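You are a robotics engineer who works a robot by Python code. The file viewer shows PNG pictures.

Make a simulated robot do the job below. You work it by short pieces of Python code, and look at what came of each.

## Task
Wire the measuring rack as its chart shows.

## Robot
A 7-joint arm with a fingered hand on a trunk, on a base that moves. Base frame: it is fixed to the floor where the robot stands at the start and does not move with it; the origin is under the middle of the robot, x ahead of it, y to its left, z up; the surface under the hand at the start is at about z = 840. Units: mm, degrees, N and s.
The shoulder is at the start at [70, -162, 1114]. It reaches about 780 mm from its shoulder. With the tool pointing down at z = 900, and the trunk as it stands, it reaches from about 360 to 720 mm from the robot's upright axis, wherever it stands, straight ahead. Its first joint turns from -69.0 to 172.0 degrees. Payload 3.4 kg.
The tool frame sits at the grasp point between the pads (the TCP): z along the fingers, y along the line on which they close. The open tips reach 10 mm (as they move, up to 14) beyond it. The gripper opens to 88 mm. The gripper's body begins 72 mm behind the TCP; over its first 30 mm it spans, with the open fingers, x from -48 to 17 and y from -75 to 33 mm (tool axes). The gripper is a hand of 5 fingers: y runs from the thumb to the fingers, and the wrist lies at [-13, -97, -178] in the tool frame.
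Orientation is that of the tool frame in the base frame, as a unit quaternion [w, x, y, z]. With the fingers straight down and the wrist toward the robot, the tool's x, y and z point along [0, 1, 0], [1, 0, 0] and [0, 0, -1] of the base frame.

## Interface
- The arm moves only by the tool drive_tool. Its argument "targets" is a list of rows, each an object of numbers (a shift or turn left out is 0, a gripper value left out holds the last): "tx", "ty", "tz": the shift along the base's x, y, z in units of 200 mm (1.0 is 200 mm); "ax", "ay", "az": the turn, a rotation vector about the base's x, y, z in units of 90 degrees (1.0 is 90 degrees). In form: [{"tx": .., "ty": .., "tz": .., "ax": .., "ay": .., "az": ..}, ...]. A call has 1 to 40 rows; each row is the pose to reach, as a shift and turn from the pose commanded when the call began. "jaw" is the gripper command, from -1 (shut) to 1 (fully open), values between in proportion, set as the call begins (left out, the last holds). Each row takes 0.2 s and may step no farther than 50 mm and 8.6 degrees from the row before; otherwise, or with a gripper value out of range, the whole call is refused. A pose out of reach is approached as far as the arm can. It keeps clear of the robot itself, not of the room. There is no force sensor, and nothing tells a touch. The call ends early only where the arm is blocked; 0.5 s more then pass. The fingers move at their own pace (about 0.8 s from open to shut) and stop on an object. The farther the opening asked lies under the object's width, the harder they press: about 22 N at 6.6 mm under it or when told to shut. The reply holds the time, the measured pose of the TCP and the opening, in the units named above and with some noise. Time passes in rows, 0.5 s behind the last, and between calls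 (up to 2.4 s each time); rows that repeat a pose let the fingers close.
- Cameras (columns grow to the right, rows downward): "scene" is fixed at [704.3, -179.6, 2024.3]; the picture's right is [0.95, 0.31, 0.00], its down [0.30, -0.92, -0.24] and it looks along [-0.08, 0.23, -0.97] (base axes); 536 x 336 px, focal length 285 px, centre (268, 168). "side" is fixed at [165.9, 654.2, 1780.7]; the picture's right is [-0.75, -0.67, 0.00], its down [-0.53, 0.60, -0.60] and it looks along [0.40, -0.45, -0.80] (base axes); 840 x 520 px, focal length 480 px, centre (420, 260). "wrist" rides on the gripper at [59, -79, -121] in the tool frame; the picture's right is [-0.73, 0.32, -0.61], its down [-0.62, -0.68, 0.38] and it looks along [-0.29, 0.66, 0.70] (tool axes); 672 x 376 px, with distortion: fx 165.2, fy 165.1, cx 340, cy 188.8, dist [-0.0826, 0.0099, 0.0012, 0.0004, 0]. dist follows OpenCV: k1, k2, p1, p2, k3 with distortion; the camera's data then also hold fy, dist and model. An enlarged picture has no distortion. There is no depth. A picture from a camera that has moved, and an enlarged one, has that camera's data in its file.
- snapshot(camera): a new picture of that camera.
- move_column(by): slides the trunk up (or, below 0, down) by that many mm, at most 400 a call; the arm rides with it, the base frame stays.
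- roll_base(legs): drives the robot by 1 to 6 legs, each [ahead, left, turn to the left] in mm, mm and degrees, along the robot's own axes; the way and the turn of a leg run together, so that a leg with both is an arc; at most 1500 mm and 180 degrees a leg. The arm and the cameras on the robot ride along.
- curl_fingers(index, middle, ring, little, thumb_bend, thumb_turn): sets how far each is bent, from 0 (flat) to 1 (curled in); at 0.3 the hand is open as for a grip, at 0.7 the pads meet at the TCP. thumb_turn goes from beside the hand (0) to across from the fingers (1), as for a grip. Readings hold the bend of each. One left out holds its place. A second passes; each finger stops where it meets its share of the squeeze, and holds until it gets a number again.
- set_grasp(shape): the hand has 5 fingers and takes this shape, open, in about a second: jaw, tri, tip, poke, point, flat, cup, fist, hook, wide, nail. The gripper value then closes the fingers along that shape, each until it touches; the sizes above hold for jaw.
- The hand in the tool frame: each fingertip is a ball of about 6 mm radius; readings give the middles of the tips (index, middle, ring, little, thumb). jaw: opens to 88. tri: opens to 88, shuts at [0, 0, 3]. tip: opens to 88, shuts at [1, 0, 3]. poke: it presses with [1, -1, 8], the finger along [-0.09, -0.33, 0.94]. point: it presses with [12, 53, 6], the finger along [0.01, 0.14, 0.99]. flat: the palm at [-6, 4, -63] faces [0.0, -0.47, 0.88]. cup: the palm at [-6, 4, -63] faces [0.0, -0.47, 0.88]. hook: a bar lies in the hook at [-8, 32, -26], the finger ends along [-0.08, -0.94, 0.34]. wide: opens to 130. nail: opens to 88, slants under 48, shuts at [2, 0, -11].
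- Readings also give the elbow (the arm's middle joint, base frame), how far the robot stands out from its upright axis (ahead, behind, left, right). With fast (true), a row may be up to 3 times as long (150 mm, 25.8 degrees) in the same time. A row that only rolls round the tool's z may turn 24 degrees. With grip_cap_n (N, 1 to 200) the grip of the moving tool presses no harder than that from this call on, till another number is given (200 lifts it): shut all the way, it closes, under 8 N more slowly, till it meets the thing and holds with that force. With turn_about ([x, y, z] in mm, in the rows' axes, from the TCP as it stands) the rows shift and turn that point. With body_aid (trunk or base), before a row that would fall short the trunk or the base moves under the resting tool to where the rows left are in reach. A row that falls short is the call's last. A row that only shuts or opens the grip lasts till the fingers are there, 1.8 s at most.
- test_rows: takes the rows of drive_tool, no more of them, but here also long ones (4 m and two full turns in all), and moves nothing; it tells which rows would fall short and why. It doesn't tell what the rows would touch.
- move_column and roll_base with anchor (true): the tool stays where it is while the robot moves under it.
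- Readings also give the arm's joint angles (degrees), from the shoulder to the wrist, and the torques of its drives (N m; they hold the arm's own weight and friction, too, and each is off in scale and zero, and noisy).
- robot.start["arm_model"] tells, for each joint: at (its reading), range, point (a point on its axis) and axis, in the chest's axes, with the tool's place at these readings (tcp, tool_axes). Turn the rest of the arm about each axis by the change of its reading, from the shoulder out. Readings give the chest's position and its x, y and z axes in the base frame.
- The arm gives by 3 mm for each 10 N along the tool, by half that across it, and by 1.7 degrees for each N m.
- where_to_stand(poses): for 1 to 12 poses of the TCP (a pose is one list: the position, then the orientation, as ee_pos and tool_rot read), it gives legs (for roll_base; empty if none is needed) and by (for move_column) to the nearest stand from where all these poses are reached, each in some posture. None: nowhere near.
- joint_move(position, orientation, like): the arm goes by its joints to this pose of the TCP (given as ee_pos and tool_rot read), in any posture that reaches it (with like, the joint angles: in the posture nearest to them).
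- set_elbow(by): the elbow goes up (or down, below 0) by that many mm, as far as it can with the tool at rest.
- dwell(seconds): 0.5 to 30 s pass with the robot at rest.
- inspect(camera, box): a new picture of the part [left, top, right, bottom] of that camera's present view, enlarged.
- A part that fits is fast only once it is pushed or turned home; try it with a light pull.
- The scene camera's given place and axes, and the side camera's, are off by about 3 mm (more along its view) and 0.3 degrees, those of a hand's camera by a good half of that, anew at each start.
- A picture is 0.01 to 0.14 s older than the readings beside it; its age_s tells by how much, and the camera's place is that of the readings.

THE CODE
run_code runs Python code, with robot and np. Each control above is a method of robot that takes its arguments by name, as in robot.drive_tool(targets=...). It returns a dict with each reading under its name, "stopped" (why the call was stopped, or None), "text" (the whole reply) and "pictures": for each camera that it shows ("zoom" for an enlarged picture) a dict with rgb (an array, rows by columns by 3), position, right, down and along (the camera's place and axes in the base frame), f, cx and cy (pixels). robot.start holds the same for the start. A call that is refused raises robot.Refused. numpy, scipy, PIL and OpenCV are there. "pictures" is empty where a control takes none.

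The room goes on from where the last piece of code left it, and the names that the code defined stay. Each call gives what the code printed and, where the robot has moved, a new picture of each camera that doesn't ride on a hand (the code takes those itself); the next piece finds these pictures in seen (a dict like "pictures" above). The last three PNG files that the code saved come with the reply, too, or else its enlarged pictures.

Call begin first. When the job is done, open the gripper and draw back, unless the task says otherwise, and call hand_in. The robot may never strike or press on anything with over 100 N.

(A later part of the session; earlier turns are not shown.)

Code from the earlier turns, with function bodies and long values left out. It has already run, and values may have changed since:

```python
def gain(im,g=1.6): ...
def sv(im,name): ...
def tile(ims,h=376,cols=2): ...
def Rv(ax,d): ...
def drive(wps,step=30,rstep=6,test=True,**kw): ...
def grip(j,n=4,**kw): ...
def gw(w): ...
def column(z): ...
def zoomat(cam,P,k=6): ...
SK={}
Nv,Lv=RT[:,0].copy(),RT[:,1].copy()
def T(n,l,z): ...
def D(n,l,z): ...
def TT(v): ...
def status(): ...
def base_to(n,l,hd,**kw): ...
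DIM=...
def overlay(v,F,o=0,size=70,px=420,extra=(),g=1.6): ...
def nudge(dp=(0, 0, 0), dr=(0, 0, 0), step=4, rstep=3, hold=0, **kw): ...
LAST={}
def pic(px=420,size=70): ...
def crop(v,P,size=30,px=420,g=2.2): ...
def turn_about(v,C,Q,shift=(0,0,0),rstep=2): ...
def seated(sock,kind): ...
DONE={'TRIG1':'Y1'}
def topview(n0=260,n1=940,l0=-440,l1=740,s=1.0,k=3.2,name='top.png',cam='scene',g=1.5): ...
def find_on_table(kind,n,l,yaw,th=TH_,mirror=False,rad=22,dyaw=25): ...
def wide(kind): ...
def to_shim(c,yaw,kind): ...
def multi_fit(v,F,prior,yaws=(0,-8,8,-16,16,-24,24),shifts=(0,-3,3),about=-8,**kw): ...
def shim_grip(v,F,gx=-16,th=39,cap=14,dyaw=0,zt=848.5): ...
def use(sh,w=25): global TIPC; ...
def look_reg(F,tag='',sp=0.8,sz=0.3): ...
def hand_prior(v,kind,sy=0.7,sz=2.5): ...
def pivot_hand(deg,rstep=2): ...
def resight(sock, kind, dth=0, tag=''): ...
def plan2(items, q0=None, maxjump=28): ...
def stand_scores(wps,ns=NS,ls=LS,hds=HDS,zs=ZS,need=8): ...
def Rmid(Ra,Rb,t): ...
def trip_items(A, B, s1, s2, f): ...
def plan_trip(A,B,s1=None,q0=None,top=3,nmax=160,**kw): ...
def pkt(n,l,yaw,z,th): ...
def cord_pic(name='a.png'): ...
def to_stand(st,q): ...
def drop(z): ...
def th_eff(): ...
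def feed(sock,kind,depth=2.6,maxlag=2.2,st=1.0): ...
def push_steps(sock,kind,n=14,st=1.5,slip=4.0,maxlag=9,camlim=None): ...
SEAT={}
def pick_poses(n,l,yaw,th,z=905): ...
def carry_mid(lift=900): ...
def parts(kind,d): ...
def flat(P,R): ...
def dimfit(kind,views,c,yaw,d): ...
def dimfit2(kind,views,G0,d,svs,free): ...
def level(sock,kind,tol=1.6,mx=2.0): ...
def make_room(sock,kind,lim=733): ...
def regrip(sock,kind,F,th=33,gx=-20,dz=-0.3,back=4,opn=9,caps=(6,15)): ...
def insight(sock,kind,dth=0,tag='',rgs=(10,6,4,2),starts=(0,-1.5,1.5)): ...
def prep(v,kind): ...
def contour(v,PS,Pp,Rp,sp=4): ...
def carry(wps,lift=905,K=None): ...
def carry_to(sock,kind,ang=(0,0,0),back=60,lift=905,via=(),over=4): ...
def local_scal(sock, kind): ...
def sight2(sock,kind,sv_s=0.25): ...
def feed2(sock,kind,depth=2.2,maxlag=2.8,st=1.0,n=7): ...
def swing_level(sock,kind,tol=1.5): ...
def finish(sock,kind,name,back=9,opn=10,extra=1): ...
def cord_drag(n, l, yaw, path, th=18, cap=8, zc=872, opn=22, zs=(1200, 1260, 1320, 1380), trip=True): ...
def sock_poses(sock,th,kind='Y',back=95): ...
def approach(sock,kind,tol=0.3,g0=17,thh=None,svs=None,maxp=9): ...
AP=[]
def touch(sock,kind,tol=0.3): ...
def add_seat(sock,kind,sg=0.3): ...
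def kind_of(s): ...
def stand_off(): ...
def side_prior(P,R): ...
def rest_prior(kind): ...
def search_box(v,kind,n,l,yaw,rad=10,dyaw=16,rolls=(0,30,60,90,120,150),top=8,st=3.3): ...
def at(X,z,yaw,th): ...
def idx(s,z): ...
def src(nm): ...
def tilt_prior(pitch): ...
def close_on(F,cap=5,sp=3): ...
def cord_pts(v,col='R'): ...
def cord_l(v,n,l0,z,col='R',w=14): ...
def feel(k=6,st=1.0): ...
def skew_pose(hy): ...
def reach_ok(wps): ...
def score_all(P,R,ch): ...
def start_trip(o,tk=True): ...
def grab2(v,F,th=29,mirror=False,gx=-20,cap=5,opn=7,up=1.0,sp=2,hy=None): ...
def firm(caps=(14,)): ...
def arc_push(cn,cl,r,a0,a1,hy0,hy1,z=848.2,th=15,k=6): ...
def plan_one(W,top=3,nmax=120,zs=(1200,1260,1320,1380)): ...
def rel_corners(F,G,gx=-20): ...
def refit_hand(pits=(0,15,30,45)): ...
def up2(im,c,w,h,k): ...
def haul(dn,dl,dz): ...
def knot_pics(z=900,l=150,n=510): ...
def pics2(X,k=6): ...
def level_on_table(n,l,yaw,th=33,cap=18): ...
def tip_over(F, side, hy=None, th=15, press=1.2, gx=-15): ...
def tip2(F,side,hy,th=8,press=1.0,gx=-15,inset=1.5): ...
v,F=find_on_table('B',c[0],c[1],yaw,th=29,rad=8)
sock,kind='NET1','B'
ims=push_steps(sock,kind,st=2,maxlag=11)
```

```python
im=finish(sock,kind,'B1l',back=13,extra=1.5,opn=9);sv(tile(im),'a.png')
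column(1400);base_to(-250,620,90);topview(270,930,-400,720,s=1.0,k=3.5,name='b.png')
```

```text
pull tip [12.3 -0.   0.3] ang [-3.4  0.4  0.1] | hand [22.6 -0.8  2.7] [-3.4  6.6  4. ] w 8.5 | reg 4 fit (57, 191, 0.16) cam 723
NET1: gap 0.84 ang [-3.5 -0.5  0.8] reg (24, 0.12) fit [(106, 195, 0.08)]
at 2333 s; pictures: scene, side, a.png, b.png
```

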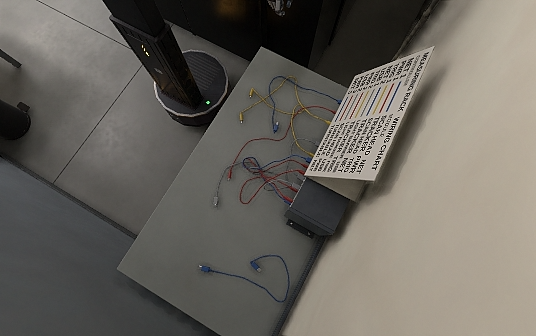

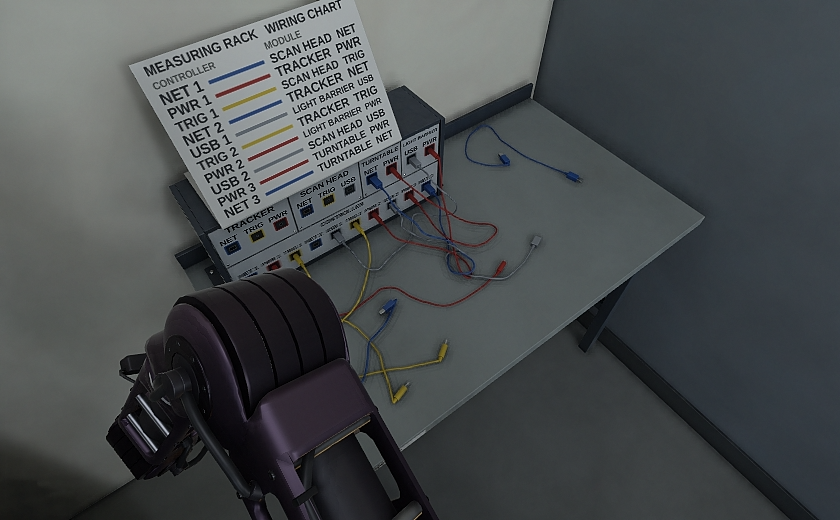

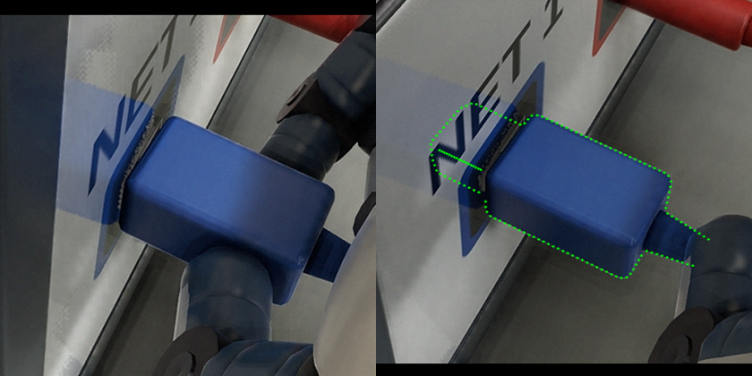

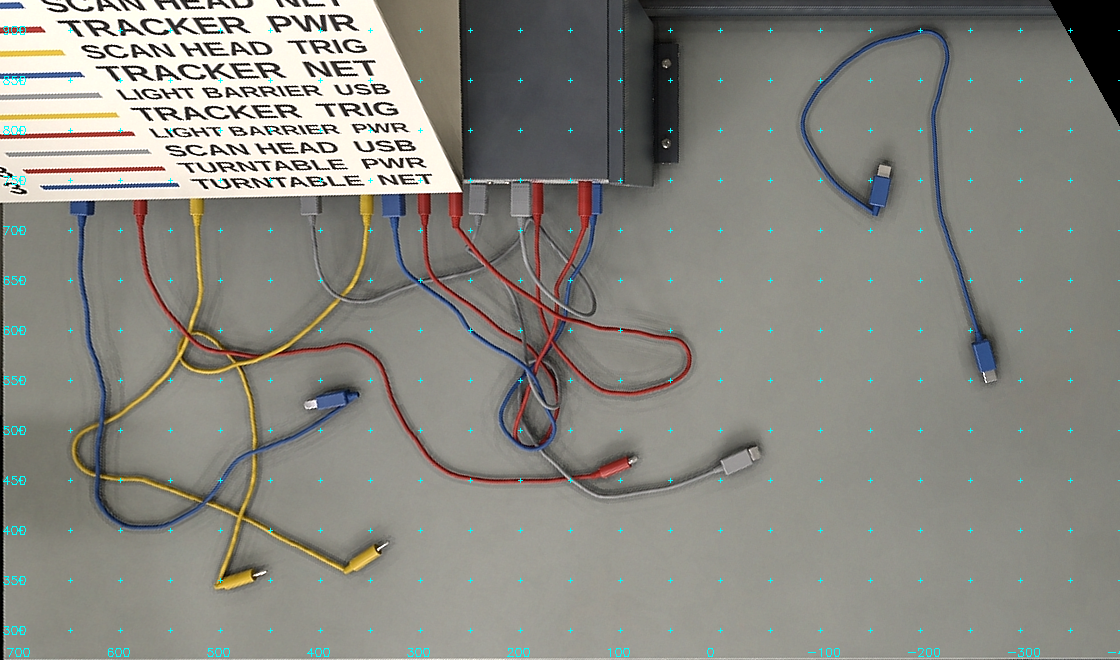

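```python
def finish(sock,kind,name,back=11,opn=9,extra=1.5):
    pl=DIM[kind]['pl']
    if extra: nudge(D(extra,0,0),step=1,hold=1)
    nudge(D(-back,0,0),step=1.5);tip,an=insight(sock,kind,tag='pull',starts=(0,1.5,3));im=[crop(LAST['v'],LAST['F']['P']-Nv*8,60)]
    if tip[0]<pl-1.3: sv(im[0],'a.png');raise RuntimeError('came out')
    nudge(D(back-2.5,0,0),step=1.5,hold=1);insight(sock,kind,tag='press')
    nudge(D(-3.5,0,0),step=1.5)
    grip(gw(wide(kind)+opn),n=4,grip_cap_n=200);nudge(D(-10,0,22),step=6);nudge(D(-15,0,10),step=8)
    v,F=seated(sock,kind);im.append(overlay(v,F,g=2.2));DONE[sock]=name;SEAT[sock]=F
    nudge(D(-70,0,40 if SK[sock][2]<950 else 10),step=20);return im
sock,kind='SH_USB','G'
A=[pkt(460,-25,-70,960,26),pkt(470,-17,-70,890,30),pkt(470,-17,-70,847,30),pkt(470,-17,-70,890,30),pkt(440,60,-50,930,30)]
o=plan_trip(A,[pkt(470,200,-10,990,30),pkt(600,380,10,1030,30)]+sock_poses(sock,28),nmax=100,zs=(1200,1260,1320))
use('nail',27);start_trip(o)
v,F=find_on_table('G',471,-20,-70,th=30);F=search_box(v,'G',471,-20,-70,rad=10,dyaw=8,rolls=(0,90));sv(overlay(v,F),'a.png')
```

```text
26.4 [  40  120   90 1320] [ -20  300   90 1320] via [488.  37. 950.] [-3, 100, -108, 103, -36, 27, 17] [-1, 97, -74, 59, -88, 50, -12]
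25.9 [ -20  300   75 1260] [ -80  420   75 1260] via [488.  67. 950.] [-15, 102, -108, 83, -16, 36, -21] [-34, 97, -26, 42, -91, 54, -36]
25.9 [ -20  240   75 1260] [ -80  420   75 1260] via [488.  37. 950.] [-20, 108, -94, 92, -30, 37, -4] [-34, 97, -26, 42, -91, 54, -36]
trip [  40  120   90 1320] [ -20  300   90 1320] 26
t 2342.1 tcp [462.9 -26.8 952.4] grip 26.2 q [-5, 100, -106, 104, -35, 28, 16] base [ 37. 122.  90.] chest 1323 elbow [ 507.  186. 1354.]
found 0.0 [475.24 -30.51 845.75] [-66.5  -0.2   1.6] [(141, 176, 0.11)]
found [475.2 -30.5 845.7] [-66.6  -0.3   1.7] [(142, 176, 0.11)]
at 2343 s; pictures: scene, side, a.png
```

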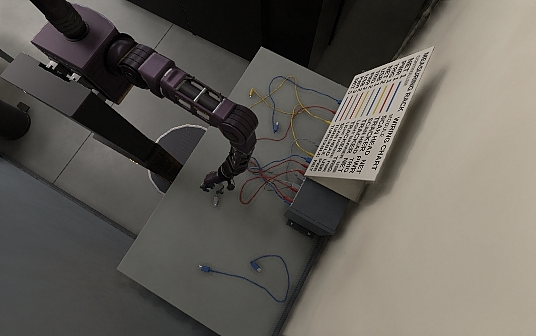

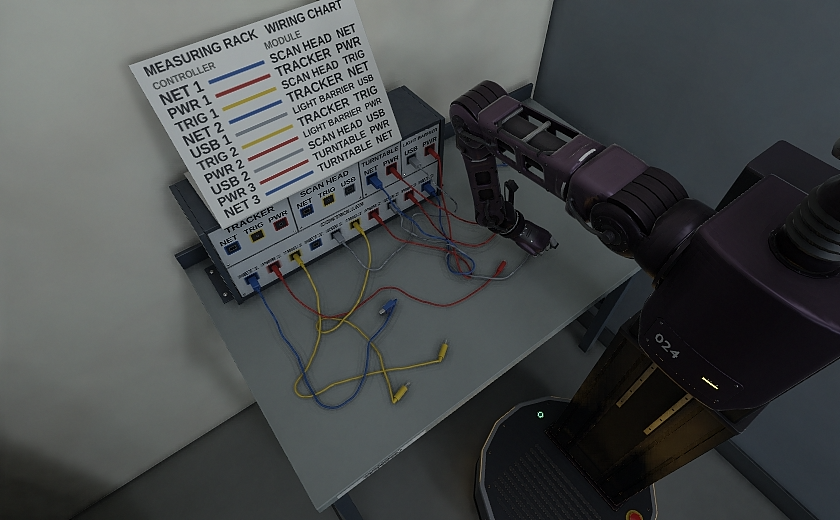

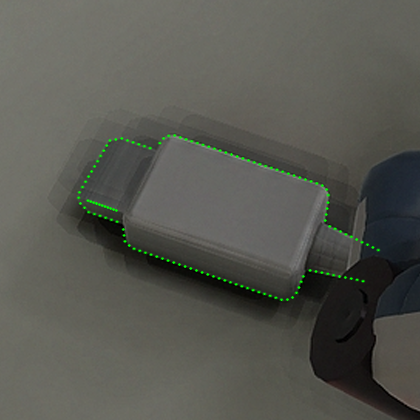

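```python
ims=grab2(v,F,th=31,gx=-21,up=0.8);ims.append(firm((17,)));print(th_eff())
carry([pkt(440,60,-50,930,33),pkt(455,170,-10,1000,45),pkt(560,280,15,1060,55),pkt(655,350,15,1100,58)],lift=885)
v,F=refit_hand((0,10,20,30));print(th_eff());status()
sv(tile([ims[-1],overlay(v,F),gain(zoomat('scene',T(600,250,900),4)['rgb'],1.6)]),'a.png')
```

```text
over axis from tips [21.3  0.5 -4.8] plug [475.3 -28.3 845.8] [-67.3  -1.2   0.9] dyaw -0.6 w 24.3 [(119, 171, 0.19)]
at axis from tips [21.1  0.1 -1.3] plug [476.3 -28.9 845.8] [-67.2  -1.2   1. ] dyaw 0.1 w 24.3 [(103, 169, 0.23)]
shut axis from tips [21.2  0.7 -0.7] plug [477.1 -29.8 845.4] [-68.   -0.6   1.2] dyaw -0.8 w 13.1 [(107, 169, 0.34)]
held axis from tips [21.3  0.8 -0.6] plug [477.5 -31.4 855.9] [-67.9  -0.4   2.1] dyaw -0.6 w 13.1 [(103, 169, 0.35)]
cap17 axis from tips [21.4  0.9 -0.9] plug [478.1 -31.2 855.3] [-66.4  -0.8   2.4] dyaw 0.9 w 11.0 [(104, 169, 0.35)]
31.67311136583473
refit axis from tips [21.3  0.5 -1.6] plug [ 674.1  355.2 1109.6] [16.6 30.9  1.3] dyaw 1.5 w 10.5 [(103, 169, 0.32)]
26.990335498579544
t 2367.0 tcp [ 665.   350.6 1092.6] grip 10.5 q [-44, 122, -64, 110, -147, 49, 85] base [-22. 299.  90.] chest 1324 elbow [ 416.  478. 1423.]
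at 2367 s; pictures: scene, side, a.png
```

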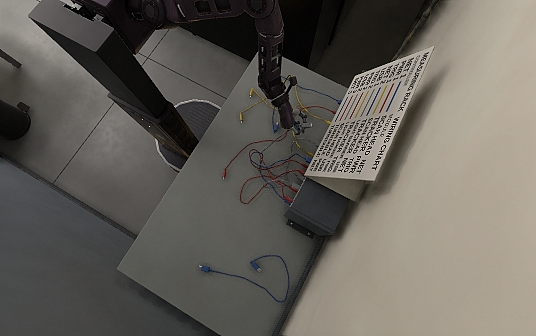

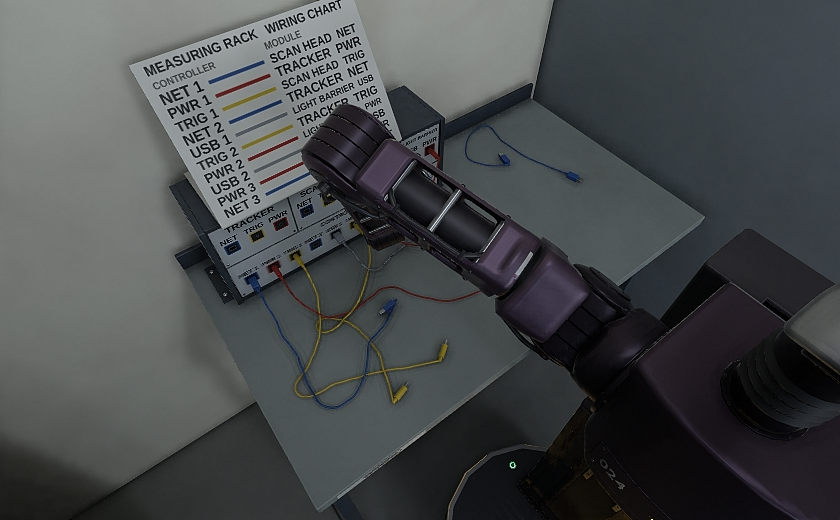

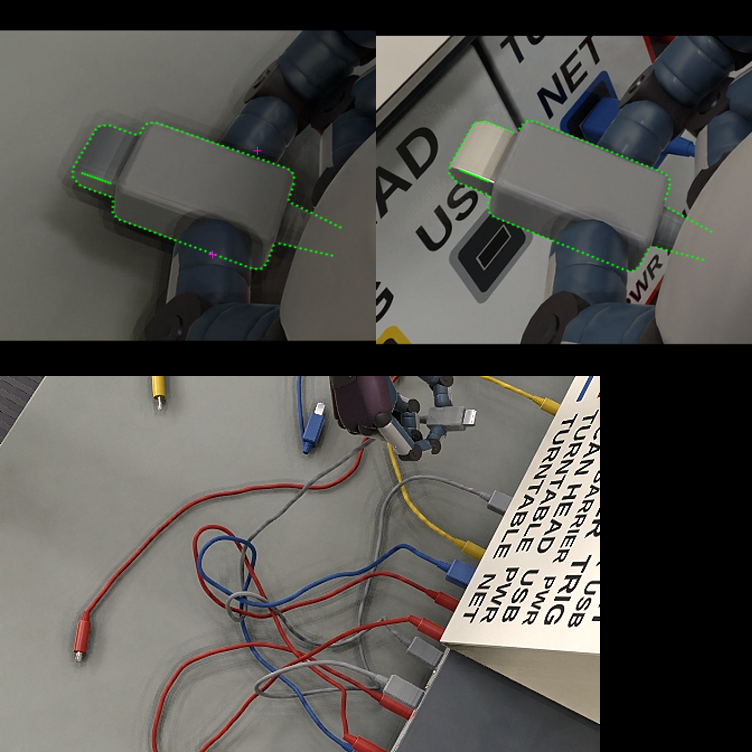

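```python
drive([pkt(655,335,0,1035,38)],step=12,rstep=4);im=carry_to(sock,kind,back=45,lift=0,over=2);print(th_eff())
approach(sock,kind,thh=30,tol=0.25,maxp=2.5)
sv(tile(AP+pic(px=400)),'a.png');status()
```

```text
carried axis from tips [21.4  0.7 -1.2] plug [ 696.3  332.4 1016.4] [-1.  -1.4 -1.7] dyaw 0.5 w 10.4 [(101, 170, 0.29)]
28.31329894231802
tip [-18.52   1.26   0.55] ang [2.  3.7 0.9] | hand [21.2  1.4  1.8] w 10.4 | reg (40, 0.17) fit [(94, 168, 0.47), (59, 136, 0.11)] ds [-0.7 -0.9 -0.5]
tip [-17.03  -0.58  -0.41] ang [-0.4  2.4 -0.3] | hand [21.3  1.1  1.6] w 10.4 | reg (35, 0.14) fit [(92, 168, 0.31), (57, 136, 0.13)] ds [-0.6 -0.6 -0.3]
 tip [-2.73 -1.26  0.45] ang [-2.5  3.7  0. ] | hand [21.7  0.2  2.2] [-0.3  9.7  1.5] w 10.3 | reg (21, 0.16) fit [(75, 167, 0.41)]
 tip [-3.31  0.26  1.4 ] ang [0.2 2.9 0.2] | hand [21.7  0.3  2.3] [-0.3  9.8  1.6] w 10.3 | reg (23, 0.17) fit [(74, 167, 0.38)]
 tip [-2.92  0.16 -0.86] ang [0.1 2.9 0.1] | hand [21.8  0.3  2.3] [-0.3  9.8  1.5] w 10.3 | reg (24, 0.18) fit [(78, 167, 0.43)]
 tip [-3.35  0.01  0.53] ang [0.2 2.8 0.1] | hand [21.8  0.2  2.3] [-0.3  9.7  1.6] w 10.3 | reg (23, 0.17) fit [(72, 167, 0.42)]
cam n 713.1 th_eff 25.3
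t 2375.8 tcp [ 718.2  331.9 1004.8] grip 10.3 q [-40, 104, -53, 66, -74, 41, -10] base [-22. 299.  90.] chest 1322 elbow [ 446.  417. 1351.]
at 2376 s; pictures: scene, side, a.png
```

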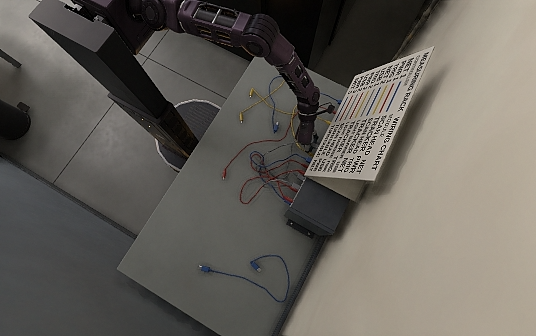

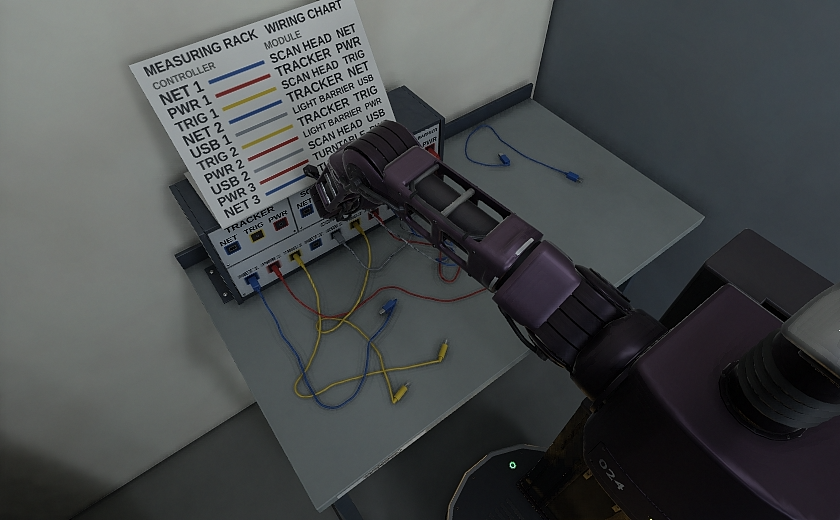

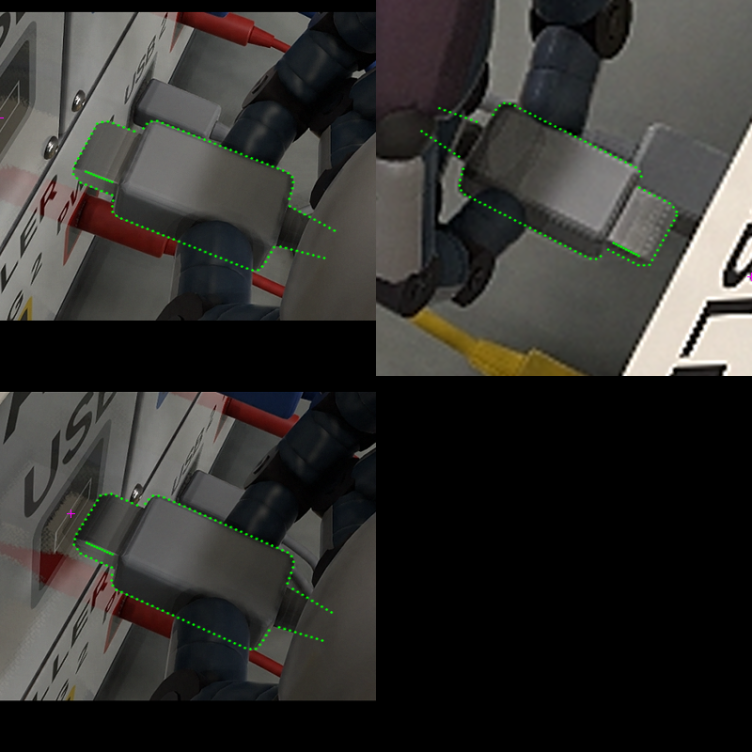

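```python
touch(sock,kind);ims=feed2(sock,kind,depth=3,maxlag=2.8,st=1.2)
sv(tile(ims[-3:]+pic(px=400)),'a.png')
```

```text
tip [-1.05 -0.03  0.29] ang [0.2 2.7 0. ] | hand [21.9  0.3  2.3] [-0.3  9.7  1.4] w 10.3 | reg (20, 0.17) fit [(56, 167, 0.62)]
cmd 0.2 tip [-0.3  0.8 -0.3] ang [0.  0.3 2.3] | hand [21.6  0.6  1.9] [-0.4  7.3  3.7] w 10.2 | reg 20 fit (78, 170, 0.38) cam 716
cmd 1.4 tip [ 0.4  0.9 -0.2] ang [0.9 0.5 2.5] | hand [21.4  1.   2. ] [0.4 7.5 3.8] w 10.2 | reg 19 fit (72, 171, 0.35) cam 717
cmd 2.6 tip [ 0.8  0.9 -0.2] ang [2.  0.3 2.3] | hand [21.1  1.2  1.7] [1.6 7.3 3.5] w 10.1 | reg 18 fit (66, 171, 0.36) cam 718
cmd 3.8 tip [ 0.8  0.8 -0.3] ang [1.8 1.2 2.2] | hand [20.6  1.   1.8] [1.5 8.1 3.4] w 10.2 | reg 18 fit (64, 168, 0.36) cam 719
at 2379 s; pictures: scene, side, a.png
```

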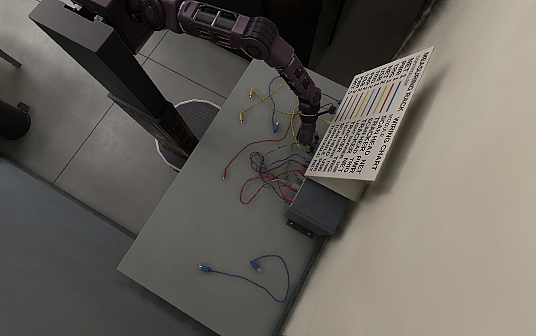

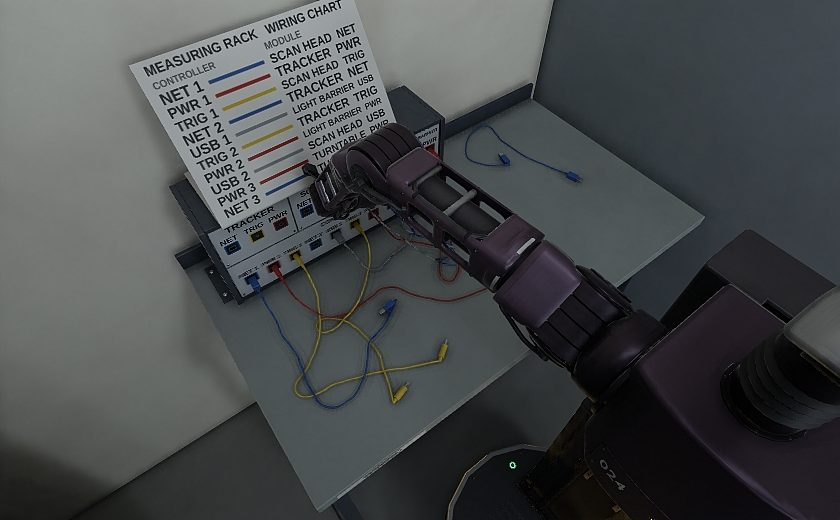

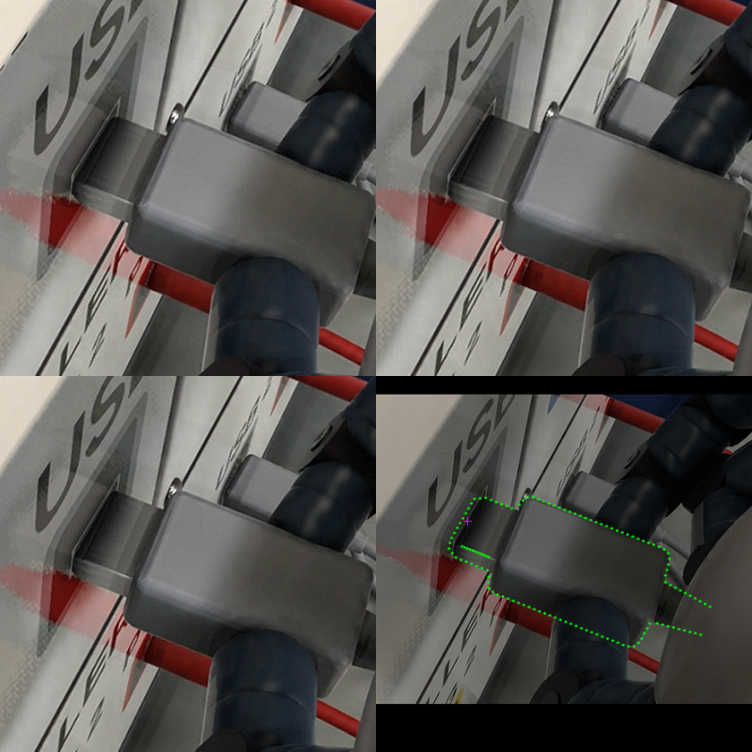

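```python
nudge(D(-3,0,0),step=1);nudge(D(0,-0.7,0),step=1);turn_about(LAST['v'],TT(SK[sock]),Rv(Nv,-1.2)) if False else None
insight(sock,kind,tag='back',starts=(0,1))
ims=feed2(sock,kind,depth=2.5,maxlag=2.8,st=1.1)
sv(tile(ims[-3:]+pic(px=400)),'a.png')
```

```text
back tip [ 0.6  0.8 -0.3] ang [0.8 1.9 2.5] | hand [21.5  0.7  2.2] [0.3 8.9 3.8] w 10.1 | reg 19 fit (67, 169, 0.42) cam 717
cmd 1.7 tip [ 0.8  0.8 -0.2] ang [1.7 1.9 2.2] | hand [21.2  1.   2. ] [1.3 8.9 3.4] w 10.1 | reg 18 fit (71, 168, 0.43) cam 718
cmd 2.8 tip [ 1.   0.7 -0.2] ang [2.7 0.8 1.9] | hand [20.9  1.3  1.6] [2.2 7.8 2.9] w 10.2 | reg 19 fit (72, 168, 0.38) cam 718
cmd 3.9 tip [ 2.1  0.3 -0.1] ang [ 1.1 -0.6  2.4] | hand [21.   0.9  1.4] [0.7 6.3 3.7] w 10.3 | reg 17 fit (64, 171, 0.39) cam 719
cmd 5.0 tip [ 2.3  0.2 -0.3] ang [1.2 0.4 2.1] | hand [20.8  0.7  1.6] [0.7 7.4 3.3] w 10.3 | reg 16 fit (59, 171, 0.45) cam 720
cmd 6.1 tip [ 3.   0.2 -0.2] ang [1.4 0.  0.7] | hand [20.6  0.8  1.5] [0.9 7.  1.9] w 10.4 | reg 17 fit (55, 171, 0.37) cam 721
at 2384 s; pictures: scene, side, a.png
```

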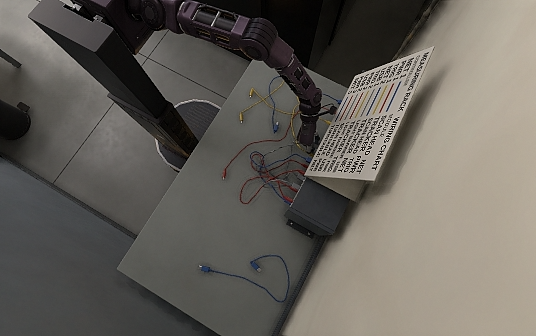

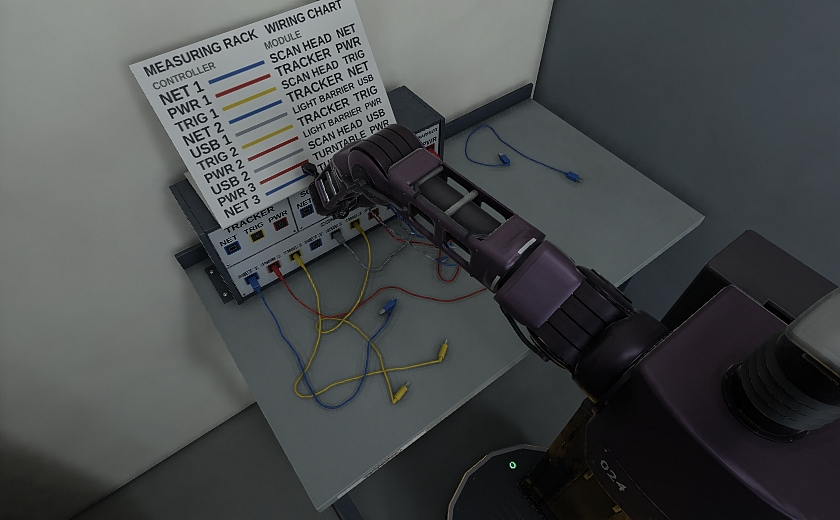

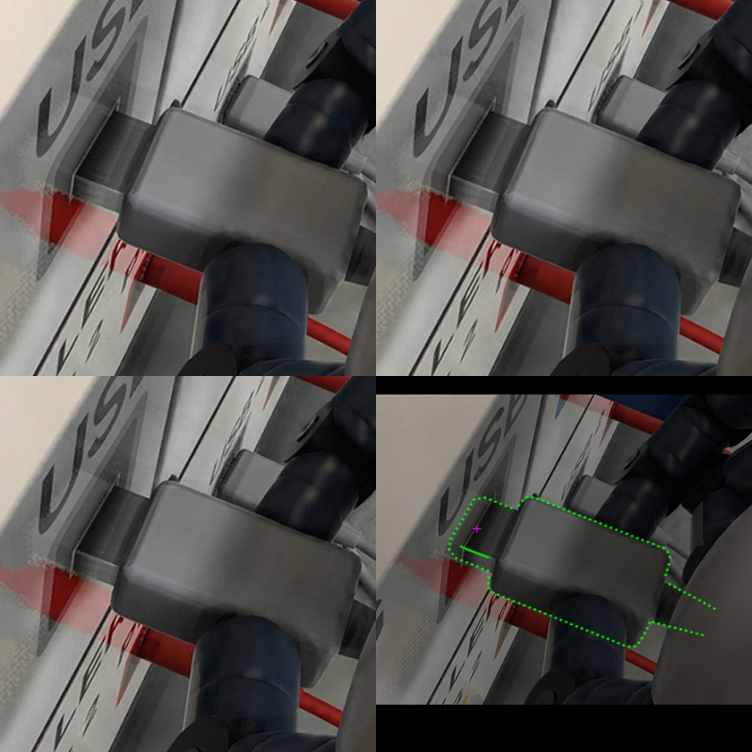

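```python
for nm in ['insight','push_steps','finish','regrip','swing_level','grab2','approach']:
    try: print(src(nm))
    except Exception as e: print(nm,e)
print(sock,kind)
```

```text
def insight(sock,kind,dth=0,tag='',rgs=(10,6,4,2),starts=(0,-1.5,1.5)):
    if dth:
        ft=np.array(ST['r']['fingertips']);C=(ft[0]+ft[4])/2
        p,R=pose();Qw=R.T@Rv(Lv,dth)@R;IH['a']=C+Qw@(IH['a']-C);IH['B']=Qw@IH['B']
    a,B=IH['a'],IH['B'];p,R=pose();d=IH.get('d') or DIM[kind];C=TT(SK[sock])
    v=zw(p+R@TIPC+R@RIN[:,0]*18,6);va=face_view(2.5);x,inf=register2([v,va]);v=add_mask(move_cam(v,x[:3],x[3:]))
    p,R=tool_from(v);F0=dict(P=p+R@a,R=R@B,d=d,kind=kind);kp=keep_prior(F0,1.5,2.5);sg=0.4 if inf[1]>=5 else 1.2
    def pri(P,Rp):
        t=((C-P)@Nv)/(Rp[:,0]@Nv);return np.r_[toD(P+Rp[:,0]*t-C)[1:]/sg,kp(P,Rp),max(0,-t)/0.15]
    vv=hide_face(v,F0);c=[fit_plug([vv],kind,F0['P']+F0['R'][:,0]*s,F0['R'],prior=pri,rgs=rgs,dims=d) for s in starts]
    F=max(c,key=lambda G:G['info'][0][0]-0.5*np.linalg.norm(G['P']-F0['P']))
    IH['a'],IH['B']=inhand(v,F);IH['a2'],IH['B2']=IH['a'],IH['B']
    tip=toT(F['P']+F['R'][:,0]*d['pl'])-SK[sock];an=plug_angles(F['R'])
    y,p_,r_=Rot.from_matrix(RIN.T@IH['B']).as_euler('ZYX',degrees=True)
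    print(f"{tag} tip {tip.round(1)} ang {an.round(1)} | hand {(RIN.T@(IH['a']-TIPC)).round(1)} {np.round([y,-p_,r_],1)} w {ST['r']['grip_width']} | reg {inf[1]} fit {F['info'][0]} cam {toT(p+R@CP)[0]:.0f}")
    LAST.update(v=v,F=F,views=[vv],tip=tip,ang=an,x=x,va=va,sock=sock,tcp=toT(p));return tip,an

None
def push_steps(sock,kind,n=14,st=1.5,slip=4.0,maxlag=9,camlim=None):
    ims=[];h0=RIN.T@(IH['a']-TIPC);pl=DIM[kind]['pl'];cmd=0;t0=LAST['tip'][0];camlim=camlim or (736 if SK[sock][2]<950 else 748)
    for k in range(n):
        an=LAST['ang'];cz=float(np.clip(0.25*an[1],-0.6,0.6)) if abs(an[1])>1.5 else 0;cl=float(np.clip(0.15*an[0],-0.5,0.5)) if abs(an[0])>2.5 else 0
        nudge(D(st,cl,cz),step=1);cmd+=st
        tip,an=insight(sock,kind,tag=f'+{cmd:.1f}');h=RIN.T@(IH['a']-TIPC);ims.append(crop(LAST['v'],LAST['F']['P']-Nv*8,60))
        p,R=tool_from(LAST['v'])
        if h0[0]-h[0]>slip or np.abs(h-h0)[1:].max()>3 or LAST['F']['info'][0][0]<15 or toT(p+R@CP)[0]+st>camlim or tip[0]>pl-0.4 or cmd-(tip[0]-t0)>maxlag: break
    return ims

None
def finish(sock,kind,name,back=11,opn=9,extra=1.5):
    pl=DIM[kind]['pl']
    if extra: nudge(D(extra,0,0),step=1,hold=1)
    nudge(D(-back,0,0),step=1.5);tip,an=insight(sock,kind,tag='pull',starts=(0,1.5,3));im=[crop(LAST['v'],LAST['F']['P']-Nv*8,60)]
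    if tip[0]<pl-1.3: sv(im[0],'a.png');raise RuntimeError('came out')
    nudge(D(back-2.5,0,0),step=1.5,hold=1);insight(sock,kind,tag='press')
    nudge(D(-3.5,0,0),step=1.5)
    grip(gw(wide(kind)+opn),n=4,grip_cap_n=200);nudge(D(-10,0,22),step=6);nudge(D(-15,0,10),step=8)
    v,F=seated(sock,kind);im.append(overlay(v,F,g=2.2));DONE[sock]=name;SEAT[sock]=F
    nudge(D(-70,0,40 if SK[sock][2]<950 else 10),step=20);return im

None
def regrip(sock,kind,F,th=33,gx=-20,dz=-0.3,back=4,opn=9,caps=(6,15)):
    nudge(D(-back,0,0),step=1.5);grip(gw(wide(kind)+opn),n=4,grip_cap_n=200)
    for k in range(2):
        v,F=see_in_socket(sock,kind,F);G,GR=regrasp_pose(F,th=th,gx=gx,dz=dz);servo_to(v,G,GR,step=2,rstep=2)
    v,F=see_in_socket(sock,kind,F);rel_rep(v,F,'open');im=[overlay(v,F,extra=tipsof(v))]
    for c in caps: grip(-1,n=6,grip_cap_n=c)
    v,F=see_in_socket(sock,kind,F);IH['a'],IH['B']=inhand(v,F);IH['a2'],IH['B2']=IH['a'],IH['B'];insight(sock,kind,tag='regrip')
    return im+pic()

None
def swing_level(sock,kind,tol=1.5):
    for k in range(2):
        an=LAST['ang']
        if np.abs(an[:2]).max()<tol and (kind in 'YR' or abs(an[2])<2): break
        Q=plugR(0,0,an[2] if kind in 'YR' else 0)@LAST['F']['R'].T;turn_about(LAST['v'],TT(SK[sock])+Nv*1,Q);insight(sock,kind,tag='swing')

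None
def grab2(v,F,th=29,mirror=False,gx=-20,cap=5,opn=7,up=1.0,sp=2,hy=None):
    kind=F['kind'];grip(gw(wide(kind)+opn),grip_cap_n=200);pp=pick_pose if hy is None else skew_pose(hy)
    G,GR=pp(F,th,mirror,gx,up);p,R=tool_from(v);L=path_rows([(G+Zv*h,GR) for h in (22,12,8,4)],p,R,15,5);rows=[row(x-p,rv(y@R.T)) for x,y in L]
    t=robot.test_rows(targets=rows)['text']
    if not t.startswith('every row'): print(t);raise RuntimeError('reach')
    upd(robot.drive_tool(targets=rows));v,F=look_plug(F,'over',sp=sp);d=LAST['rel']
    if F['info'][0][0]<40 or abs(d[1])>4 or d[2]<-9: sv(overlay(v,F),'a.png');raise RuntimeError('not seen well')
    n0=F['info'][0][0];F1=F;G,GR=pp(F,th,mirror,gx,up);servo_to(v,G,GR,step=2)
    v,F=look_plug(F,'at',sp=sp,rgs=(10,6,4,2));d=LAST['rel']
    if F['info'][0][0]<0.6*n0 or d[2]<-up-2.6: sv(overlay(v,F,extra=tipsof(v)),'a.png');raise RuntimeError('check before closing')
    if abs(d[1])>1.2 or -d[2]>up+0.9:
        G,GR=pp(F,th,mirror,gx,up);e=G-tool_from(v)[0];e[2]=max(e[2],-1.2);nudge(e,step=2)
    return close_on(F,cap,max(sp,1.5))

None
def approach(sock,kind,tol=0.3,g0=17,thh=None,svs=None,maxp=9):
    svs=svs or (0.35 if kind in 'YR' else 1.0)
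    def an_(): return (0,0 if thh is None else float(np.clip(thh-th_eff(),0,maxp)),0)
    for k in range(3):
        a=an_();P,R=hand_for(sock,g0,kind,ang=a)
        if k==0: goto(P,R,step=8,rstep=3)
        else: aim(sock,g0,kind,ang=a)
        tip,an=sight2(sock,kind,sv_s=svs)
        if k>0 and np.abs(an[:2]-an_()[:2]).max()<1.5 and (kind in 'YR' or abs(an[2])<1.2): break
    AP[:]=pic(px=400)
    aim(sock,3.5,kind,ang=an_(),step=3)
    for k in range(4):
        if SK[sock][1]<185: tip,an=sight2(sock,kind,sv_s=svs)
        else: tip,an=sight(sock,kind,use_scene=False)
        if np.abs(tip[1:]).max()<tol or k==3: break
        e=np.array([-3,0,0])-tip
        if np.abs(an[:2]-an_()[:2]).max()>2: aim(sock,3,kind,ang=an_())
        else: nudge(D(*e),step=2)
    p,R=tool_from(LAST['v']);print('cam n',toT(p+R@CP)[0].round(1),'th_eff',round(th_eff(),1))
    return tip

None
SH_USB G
at 2384 s; pictures: none, as the robot has not moved
```

```python
grip(-1,n=6,grip_cap_n=21); insight(sock,kind)
ims=push_steps(sock,kind,st=1.8,maxlag=9,camlim=741)
sv(tile(ims[-2:]+pic()),'a.png')
```

```text
tip [ 3.2  0.1 -0.3] ang [ 2.6  2.  -1.3] | hand [20.8  0.7  2. ] [ 2.1  9.  -0.3] w 10.3 | reg 16 fit (61, 169, 0.44) cam 721
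+1.8 tip [3.5 0.4 0.1] ang [ 4.3  4.5 -2.3] | hand [20.3  0.8  2. ] [ 3.9 11.5 -1.5] w 10.3 | reg 16 fit (63, 169, 0.42) cam 722
+3.6 tip [4.1 0.6 0.5] ang [ 5.5  3.4 -2.4] | hand [19.7  1.   1.4] [ 5.2 10.5 -1.7] w 10.3 | reg 4 fit (57, 169, 0.26) cam 723
+5.4 tip [4.6 0.6 0.7] ang [ 4.8  1.  -2.2] | hand [19.7  0.7  0.5] [ 4.5  8.  -1.5] w 10.3 | reg 4 fit (52, 168, 0.32) cam 723
+7.2 tip [ 7.9 -0.2  0.6] ang [ 1.4 -0.3 -2.6] | hand [20.4 -0.1  0.6] [ 1.   6.6 -1.2] w 10.4 | reg 0 fit (47, 169, 0.23) cam 726
+9.0 tip [ 7.9 -0.3  0.5] ang [ 0.9 -1.3 -2.7] | hand [20.1 -0.1  0.5] [ 0.6  5.6 -1.4] w 10.4 | reg 0 fit (36, 171, 0.24) cam 726
+10.8 tip [ 8.4  0.3 -0.2] ang [ 0.8 -2.  -3.1] | hand [19.6  0.1  0.5] [ 0.6  4.8 -1.6] w 11.0 | reg 0 fit (32, 170, 0.25) cam 727
at 2389 s; pictures: scene, side, a.png
```

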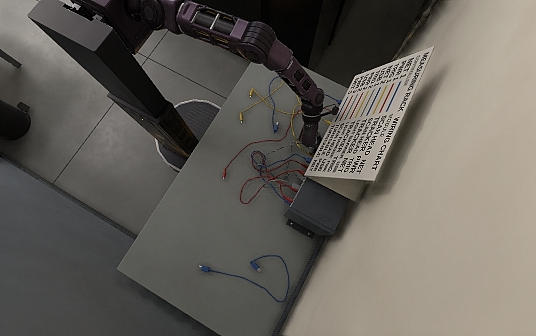

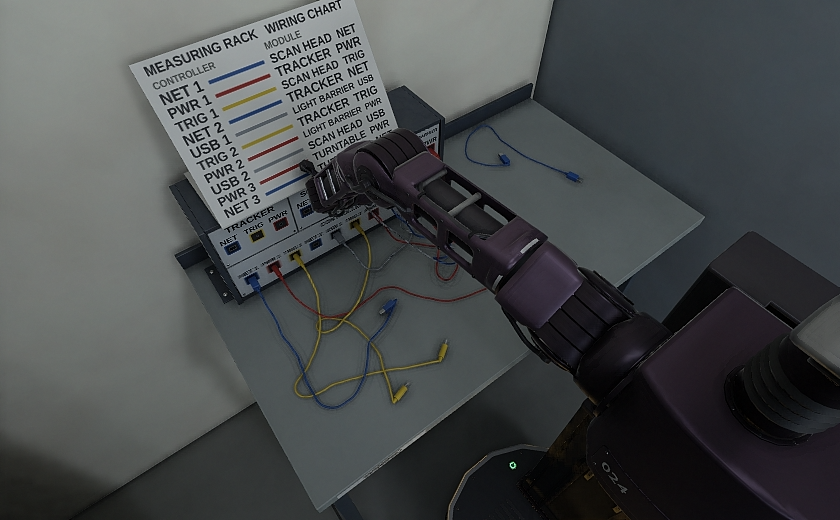

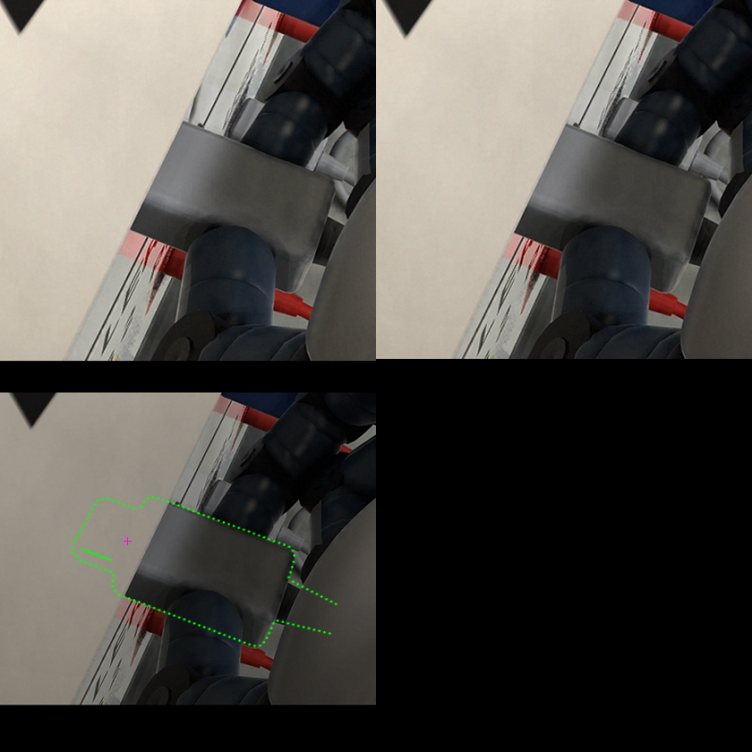

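```python
im=finish(sock,kind,'G1l',back=11,extra=1.8)
sv(tile(im),'a.png')
```

```text
pull tip [ 7.8  0.4 -0.1] ang [-1.7 -2.  -2.8] | hand [20.7 -0.6  0.2] [-2.1  4.8 -1.2] w 10.0 | reg 0 fit (46, 170, 0.23) cam 725
press tip [ 8.8  0.1 -2.3] ang [-2.9 -3.7 -2.5] | hand [19.1 -0.6 -0.5] [-2.9  3.1 -0.7] w 10.1 | reg 0 fit (28, 169, 0.26) cam 729
SH_USB: gap 0.19 ang [-0.1  0.9  0.9] reg (27, 0.25) fit [(91, 175, 0.23)]
at 2400 s; pictures: scene, side, a.png
```

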